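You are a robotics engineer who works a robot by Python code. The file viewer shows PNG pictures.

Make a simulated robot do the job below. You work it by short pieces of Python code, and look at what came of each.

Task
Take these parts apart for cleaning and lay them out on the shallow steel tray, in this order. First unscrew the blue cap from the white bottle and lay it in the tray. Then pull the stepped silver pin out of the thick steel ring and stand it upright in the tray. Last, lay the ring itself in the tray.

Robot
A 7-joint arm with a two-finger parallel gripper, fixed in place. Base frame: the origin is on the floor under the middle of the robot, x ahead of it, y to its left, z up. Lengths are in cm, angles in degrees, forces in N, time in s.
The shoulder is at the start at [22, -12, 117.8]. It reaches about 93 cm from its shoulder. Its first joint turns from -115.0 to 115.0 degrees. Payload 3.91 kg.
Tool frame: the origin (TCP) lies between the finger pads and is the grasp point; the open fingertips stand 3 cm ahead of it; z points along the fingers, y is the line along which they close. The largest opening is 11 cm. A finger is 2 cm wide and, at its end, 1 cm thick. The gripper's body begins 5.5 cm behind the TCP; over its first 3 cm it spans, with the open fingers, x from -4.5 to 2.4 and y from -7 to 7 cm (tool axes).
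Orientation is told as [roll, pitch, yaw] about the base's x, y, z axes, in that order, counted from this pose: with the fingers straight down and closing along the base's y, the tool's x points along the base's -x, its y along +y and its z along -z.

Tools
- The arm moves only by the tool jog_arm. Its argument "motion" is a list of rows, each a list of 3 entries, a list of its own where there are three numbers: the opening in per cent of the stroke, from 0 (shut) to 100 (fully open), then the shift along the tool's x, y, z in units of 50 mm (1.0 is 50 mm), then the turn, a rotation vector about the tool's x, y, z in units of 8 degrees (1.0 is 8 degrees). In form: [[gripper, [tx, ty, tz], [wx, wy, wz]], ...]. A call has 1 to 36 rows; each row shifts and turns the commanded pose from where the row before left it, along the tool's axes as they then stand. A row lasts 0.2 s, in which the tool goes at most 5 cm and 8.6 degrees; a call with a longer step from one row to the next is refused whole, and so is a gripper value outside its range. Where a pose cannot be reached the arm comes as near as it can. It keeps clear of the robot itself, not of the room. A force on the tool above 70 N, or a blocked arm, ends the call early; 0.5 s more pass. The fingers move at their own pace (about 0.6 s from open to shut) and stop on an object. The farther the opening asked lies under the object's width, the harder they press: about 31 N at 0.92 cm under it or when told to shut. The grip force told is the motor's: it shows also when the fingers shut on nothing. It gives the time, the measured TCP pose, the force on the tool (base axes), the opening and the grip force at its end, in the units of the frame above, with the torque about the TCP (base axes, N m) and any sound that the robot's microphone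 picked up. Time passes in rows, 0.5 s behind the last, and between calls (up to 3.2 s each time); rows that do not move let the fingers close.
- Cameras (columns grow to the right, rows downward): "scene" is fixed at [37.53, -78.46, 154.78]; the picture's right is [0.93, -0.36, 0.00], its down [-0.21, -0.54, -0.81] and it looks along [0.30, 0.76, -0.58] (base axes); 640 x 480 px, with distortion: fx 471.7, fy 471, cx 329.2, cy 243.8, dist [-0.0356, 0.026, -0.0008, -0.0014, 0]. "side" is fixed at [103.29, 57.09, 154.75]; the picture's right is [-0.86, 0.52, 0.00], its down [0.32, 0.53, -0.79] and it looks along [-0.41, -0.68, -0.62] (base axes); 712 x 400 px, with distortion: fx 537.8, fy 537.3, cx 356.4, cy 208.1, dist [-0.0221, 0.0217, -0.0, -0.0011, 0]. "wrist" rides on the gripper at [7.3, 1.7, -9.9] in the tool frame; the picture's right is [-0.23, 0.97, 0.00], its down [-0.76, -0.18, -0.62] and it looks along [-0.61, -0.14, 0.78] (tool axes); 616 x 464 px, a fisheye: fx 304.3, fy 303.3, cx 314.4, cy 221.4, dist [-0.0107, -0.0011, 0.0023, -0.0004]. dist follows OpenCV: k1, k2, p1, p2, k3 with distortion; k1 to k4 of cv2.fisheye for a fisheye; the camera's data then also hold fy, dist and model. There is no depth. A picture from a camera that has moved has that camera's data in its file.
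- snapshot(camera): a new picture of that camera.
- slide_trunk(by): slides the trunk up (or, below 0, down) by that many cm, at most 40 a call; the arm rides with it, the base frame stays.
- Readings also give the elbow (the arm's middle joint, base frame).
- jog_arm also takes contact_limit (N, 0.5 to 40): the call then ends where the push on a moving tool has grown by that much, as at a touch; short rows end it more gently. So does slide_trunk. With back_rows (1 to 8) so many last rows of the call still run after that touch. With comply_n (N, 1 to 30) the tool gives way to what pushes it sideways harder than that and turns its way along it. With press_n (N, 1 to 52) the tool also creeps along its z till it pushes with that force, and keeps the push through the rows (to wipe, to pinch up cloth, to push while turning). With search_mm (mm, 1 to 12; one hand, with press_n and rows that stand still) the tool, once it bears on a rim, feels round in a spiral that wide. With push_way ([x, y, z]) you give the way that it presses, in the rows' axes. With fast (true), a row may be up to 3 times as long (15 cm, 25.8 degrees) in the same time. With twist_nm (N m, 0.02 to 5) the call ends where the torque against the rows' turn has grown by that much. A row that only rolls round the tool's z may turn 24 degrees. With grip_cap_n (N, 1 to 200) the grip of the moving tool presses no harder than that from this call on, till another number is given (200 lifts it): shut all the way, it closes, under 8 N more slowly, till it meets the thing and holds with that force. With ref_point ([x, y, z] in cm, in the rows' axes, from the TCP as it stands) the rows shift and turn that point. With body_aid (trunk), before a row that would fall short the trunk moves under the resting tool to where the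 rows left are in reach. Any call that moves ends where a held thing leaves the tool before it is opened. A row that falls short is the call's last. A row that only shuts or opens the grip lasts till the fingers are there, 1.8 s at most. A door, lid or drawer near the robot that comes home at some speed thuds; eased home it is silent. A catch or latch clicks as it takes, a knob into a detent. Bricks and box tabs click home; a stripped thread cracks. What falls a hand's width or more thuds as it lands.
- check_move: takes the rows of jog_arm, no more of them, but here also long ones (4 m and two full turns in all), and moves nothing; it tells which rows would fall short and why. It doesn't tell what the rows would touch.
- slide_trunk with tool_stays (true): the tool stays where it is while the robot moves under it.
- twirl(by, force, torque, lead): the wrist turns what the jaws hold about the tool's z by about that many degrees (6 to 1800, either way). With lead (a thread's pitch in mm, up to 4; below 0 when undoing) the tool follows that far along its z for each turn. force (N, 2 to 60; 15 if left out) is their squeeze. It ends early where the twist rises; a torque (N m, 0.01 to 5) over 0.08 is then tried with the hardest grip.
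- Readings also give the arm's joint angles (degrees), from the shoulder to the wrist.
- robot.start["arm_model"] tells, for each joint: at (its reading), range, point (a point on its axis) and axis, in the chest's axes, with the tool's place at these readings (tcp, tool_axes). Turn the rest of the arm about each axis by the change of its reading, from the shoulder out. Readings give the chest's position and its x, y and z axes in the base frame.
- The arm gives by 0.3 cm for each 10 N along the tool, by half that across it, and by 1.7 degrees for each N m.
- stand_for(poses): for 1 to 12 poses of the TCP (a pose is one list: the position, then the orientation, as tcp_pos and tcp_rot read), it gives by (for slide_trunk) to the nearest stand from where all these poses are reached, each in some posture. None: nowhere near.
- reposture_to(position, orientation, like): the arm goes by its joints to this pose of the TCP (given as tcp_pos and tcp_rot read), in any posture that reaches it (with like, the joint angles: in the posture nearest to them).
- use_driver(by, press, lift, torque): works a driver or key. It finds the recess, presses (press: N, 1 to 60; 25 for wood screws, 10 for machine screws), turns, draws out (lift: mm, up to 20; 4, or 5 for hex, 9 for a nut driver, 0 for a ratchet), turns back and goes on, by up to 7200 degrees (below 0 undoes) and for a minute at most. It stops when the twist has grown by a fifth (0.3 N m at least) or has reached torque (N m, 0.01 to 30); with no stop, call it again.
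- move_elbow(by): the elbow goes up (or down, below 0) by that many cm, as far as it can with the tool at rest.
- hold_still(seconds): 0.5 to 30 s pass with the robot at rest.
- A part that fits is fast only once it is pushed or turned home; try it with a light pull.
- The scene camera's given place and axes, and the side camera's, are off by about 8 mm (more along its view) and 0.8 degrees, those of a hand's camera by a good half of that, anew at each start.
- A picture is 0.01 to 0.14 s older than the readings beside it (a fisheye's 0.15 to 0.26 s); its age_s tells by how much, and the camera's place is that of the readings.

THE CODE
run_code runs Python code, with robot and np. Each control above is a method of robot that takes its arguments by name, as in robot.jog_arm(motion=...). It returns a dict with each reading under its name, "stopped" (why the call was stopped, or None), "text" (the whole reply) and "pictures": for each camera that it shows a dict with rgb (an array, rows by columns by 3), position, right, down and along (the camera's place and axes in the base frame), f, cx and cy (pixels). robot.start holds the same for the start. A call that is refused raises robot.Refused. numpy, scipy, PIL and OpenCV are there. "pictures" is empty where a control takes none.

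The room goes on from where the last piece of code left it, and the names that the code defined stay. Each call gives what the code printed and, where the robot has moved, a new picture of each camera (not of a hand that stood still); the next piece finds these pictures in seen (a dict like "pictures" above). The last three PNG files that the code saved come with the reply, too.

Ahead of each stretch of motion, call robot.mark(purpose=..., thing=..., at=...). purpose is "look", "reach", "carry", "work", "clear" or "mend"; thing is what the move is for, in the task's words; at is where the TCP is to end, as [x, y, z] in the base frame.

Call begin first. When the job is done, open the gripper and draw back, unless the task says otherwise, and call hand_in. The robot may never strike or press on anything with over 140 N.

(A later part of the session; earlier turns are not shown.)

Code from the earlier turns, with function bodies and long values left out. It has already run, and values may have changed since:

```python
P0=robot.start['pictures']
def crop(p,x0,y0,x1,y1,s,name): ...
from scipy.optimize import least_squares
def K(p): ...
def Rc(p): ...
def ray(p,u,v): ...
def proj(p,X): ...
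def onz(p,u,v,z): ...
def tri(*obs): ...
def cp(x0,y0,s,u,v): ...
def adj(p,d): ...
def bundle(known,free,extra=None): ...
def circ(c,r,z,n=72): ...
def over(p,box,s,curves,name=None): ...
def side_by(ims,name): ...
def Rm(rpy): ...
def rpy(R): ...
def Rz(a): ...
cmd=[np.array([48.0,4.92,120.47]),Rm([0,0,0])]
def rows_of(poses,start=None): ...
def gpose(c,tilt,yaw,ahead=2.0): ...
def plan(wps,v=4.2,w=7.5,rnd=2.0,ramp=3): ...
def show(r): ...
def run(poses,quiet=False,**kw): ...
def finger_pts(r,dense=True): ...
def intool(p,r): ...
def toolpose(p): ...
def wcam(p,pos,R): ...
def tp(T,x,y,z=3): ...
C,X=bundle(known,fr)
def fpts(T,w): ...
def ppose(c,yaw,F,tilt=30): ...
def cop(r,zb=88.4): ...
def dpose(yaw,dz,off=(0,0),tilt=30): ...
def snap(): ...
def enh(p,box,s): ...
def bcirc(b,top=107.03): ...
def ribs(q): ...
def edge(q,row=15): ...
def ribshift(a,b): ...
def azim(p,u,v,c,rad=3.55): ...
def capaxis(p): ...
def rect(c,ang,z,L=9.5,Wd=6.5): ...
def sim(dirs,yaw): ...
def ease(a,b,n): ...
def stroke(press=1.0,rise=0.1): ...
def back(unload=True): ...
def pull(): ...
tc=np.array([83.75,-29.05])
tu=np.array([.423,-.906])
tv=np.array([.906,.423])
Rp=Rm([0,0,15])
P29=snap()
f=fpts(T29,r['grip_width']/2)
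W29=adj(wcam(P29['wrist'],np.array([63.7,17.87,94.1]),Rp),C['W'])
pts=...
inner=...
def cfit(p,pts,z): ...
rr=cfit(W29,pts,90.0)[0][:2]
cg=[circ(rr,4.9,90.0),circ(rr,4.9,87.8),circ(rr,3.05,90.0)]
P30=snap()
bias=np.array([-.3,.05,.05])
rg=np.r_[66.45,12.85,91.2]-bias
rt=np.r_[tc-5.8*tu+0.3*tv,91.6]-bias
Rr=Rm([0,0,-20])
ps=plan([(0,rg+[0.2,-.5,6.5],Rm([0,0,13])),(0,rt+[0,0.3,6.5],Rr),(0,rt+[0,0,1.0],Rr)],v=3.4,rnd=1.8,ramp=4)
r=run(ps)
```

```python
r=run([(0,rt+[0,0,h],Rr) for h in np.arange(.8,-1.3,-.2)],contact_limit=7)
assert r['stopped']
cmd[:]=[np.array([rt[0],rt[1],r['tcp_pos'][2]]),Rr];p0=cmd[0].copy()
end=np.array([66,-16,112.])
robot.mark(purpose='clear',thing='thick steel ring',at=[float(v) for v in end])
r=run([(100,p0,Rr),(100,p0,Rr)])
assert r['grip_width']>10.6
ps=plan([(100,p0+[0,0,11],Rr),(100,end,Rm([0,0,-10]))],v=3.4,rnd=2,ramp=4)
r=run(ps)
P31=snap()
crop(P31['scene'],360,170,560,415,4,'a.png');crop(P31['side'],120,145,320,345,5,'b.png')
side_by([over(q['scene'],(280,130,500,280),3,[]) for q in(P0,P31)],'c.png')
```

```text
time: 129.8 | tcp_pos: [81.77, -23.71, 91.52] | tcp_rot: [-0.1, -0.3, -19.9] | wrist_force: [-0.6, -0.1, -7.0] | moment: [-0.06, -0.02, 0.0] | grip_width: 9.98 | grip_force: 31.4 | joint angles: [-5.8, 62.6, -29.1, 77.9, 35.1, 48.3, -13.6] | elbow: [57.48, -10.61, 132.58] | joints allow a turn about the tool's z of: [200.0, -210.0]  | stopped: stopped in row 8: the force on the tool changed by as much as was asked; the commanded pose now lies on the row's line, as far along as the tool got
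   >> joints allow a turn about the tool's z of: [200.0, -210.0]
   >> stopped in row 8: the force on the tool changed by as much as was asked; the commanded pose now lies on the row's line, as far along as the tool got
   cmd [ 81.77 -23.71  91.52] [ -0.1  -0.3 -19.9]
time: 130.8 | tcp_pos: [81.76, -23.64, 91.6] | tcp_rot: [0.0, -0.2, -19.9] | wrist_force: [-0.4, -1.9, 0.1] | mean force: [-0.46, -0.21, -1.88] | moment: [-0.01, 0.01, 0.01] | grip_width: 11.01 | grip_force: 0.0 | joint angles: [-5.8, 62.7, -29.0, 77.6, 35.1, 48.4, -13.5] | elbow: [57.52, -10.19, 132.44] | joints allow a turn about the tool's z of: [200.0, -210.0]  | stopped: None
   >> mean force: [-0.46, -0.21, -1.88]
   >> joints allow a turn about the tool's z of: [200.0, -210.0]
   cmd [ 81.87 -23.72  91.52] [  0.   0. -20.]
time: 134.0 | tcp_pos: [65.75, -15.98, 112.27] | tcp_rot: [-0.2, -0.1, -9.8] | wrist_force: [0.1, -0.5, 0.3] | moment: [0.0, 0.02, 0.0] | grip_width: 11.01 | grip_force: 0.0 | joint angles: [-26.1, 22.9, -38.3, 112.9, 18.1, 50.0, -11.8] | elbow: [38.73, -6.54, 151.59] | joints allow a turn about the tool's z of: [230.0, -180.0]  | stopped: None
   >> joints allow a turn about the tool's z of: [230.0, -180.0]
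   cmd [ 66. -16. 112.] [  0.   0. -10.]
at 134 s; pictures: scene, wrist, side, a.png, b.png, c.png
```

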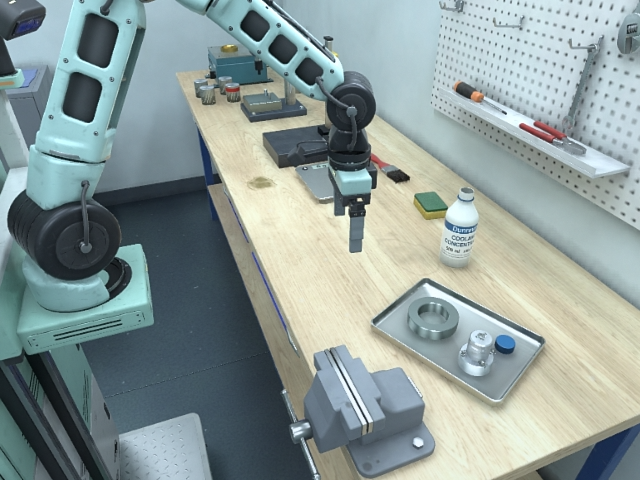

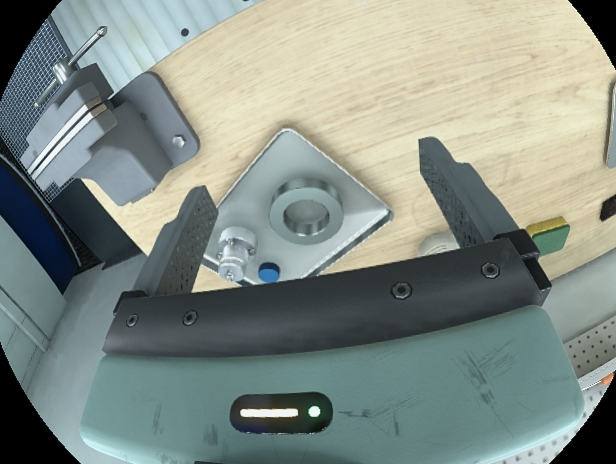

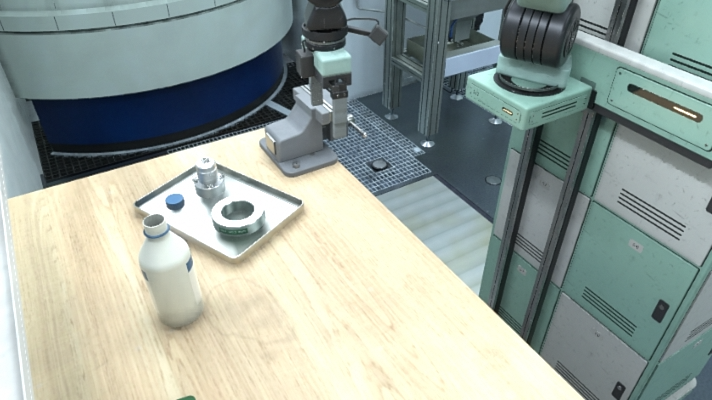

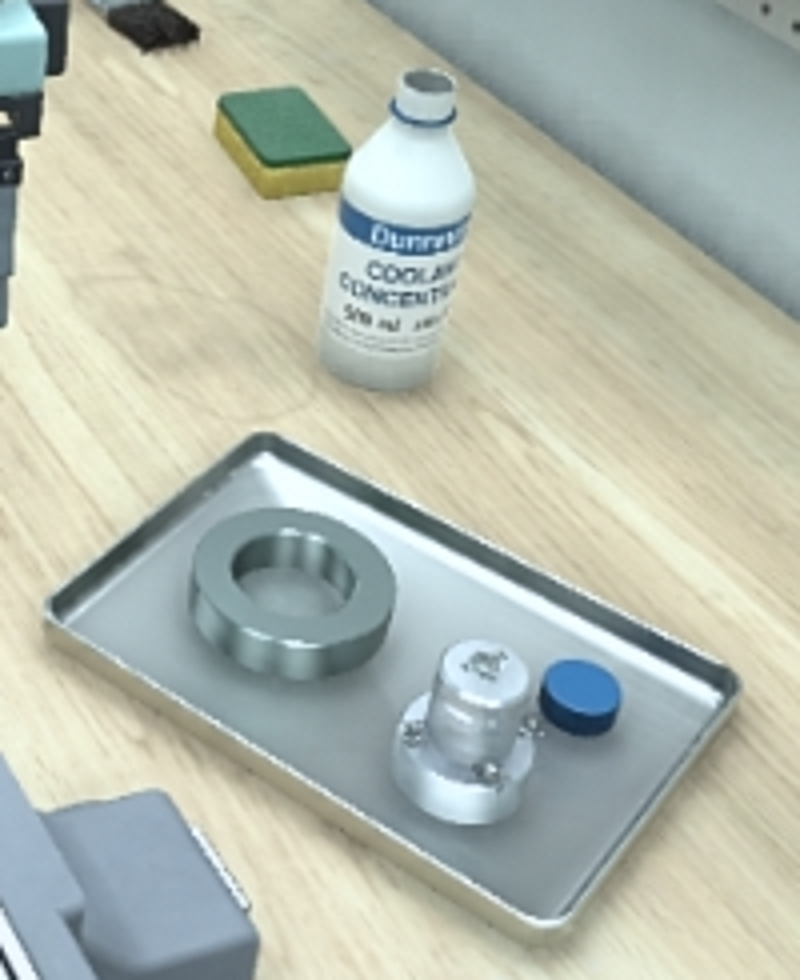

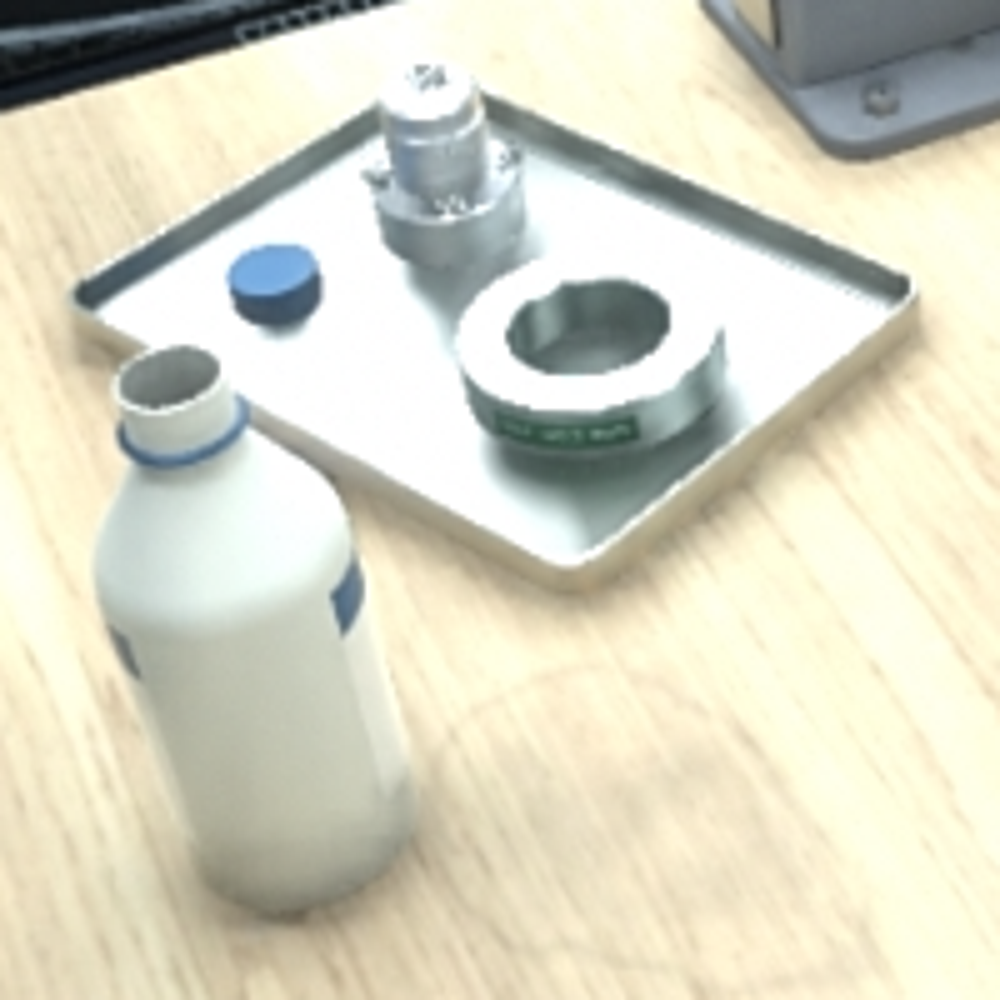

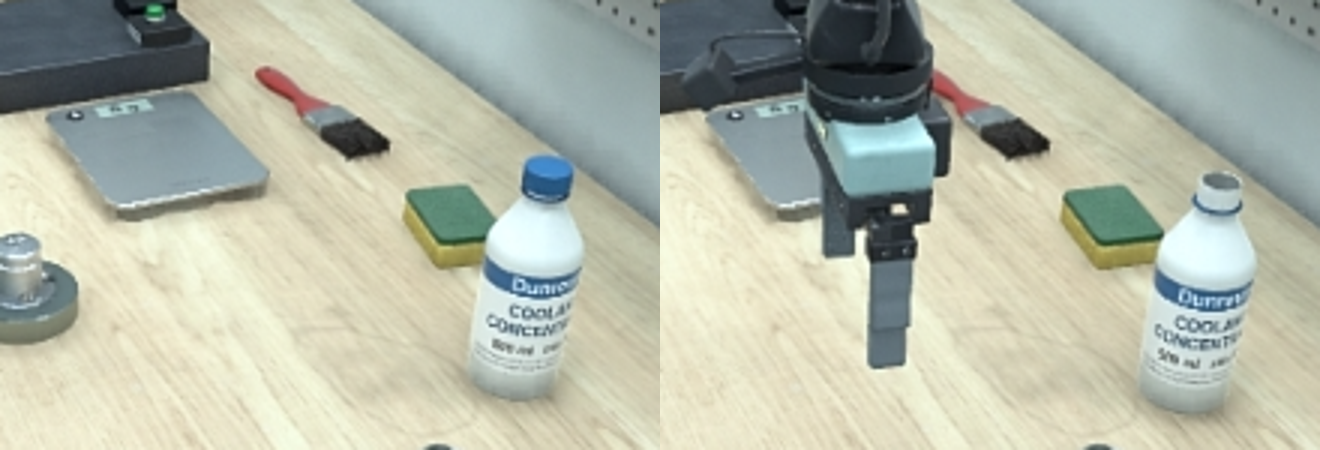

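Request:
hand_in()

```text
Handed in.
```

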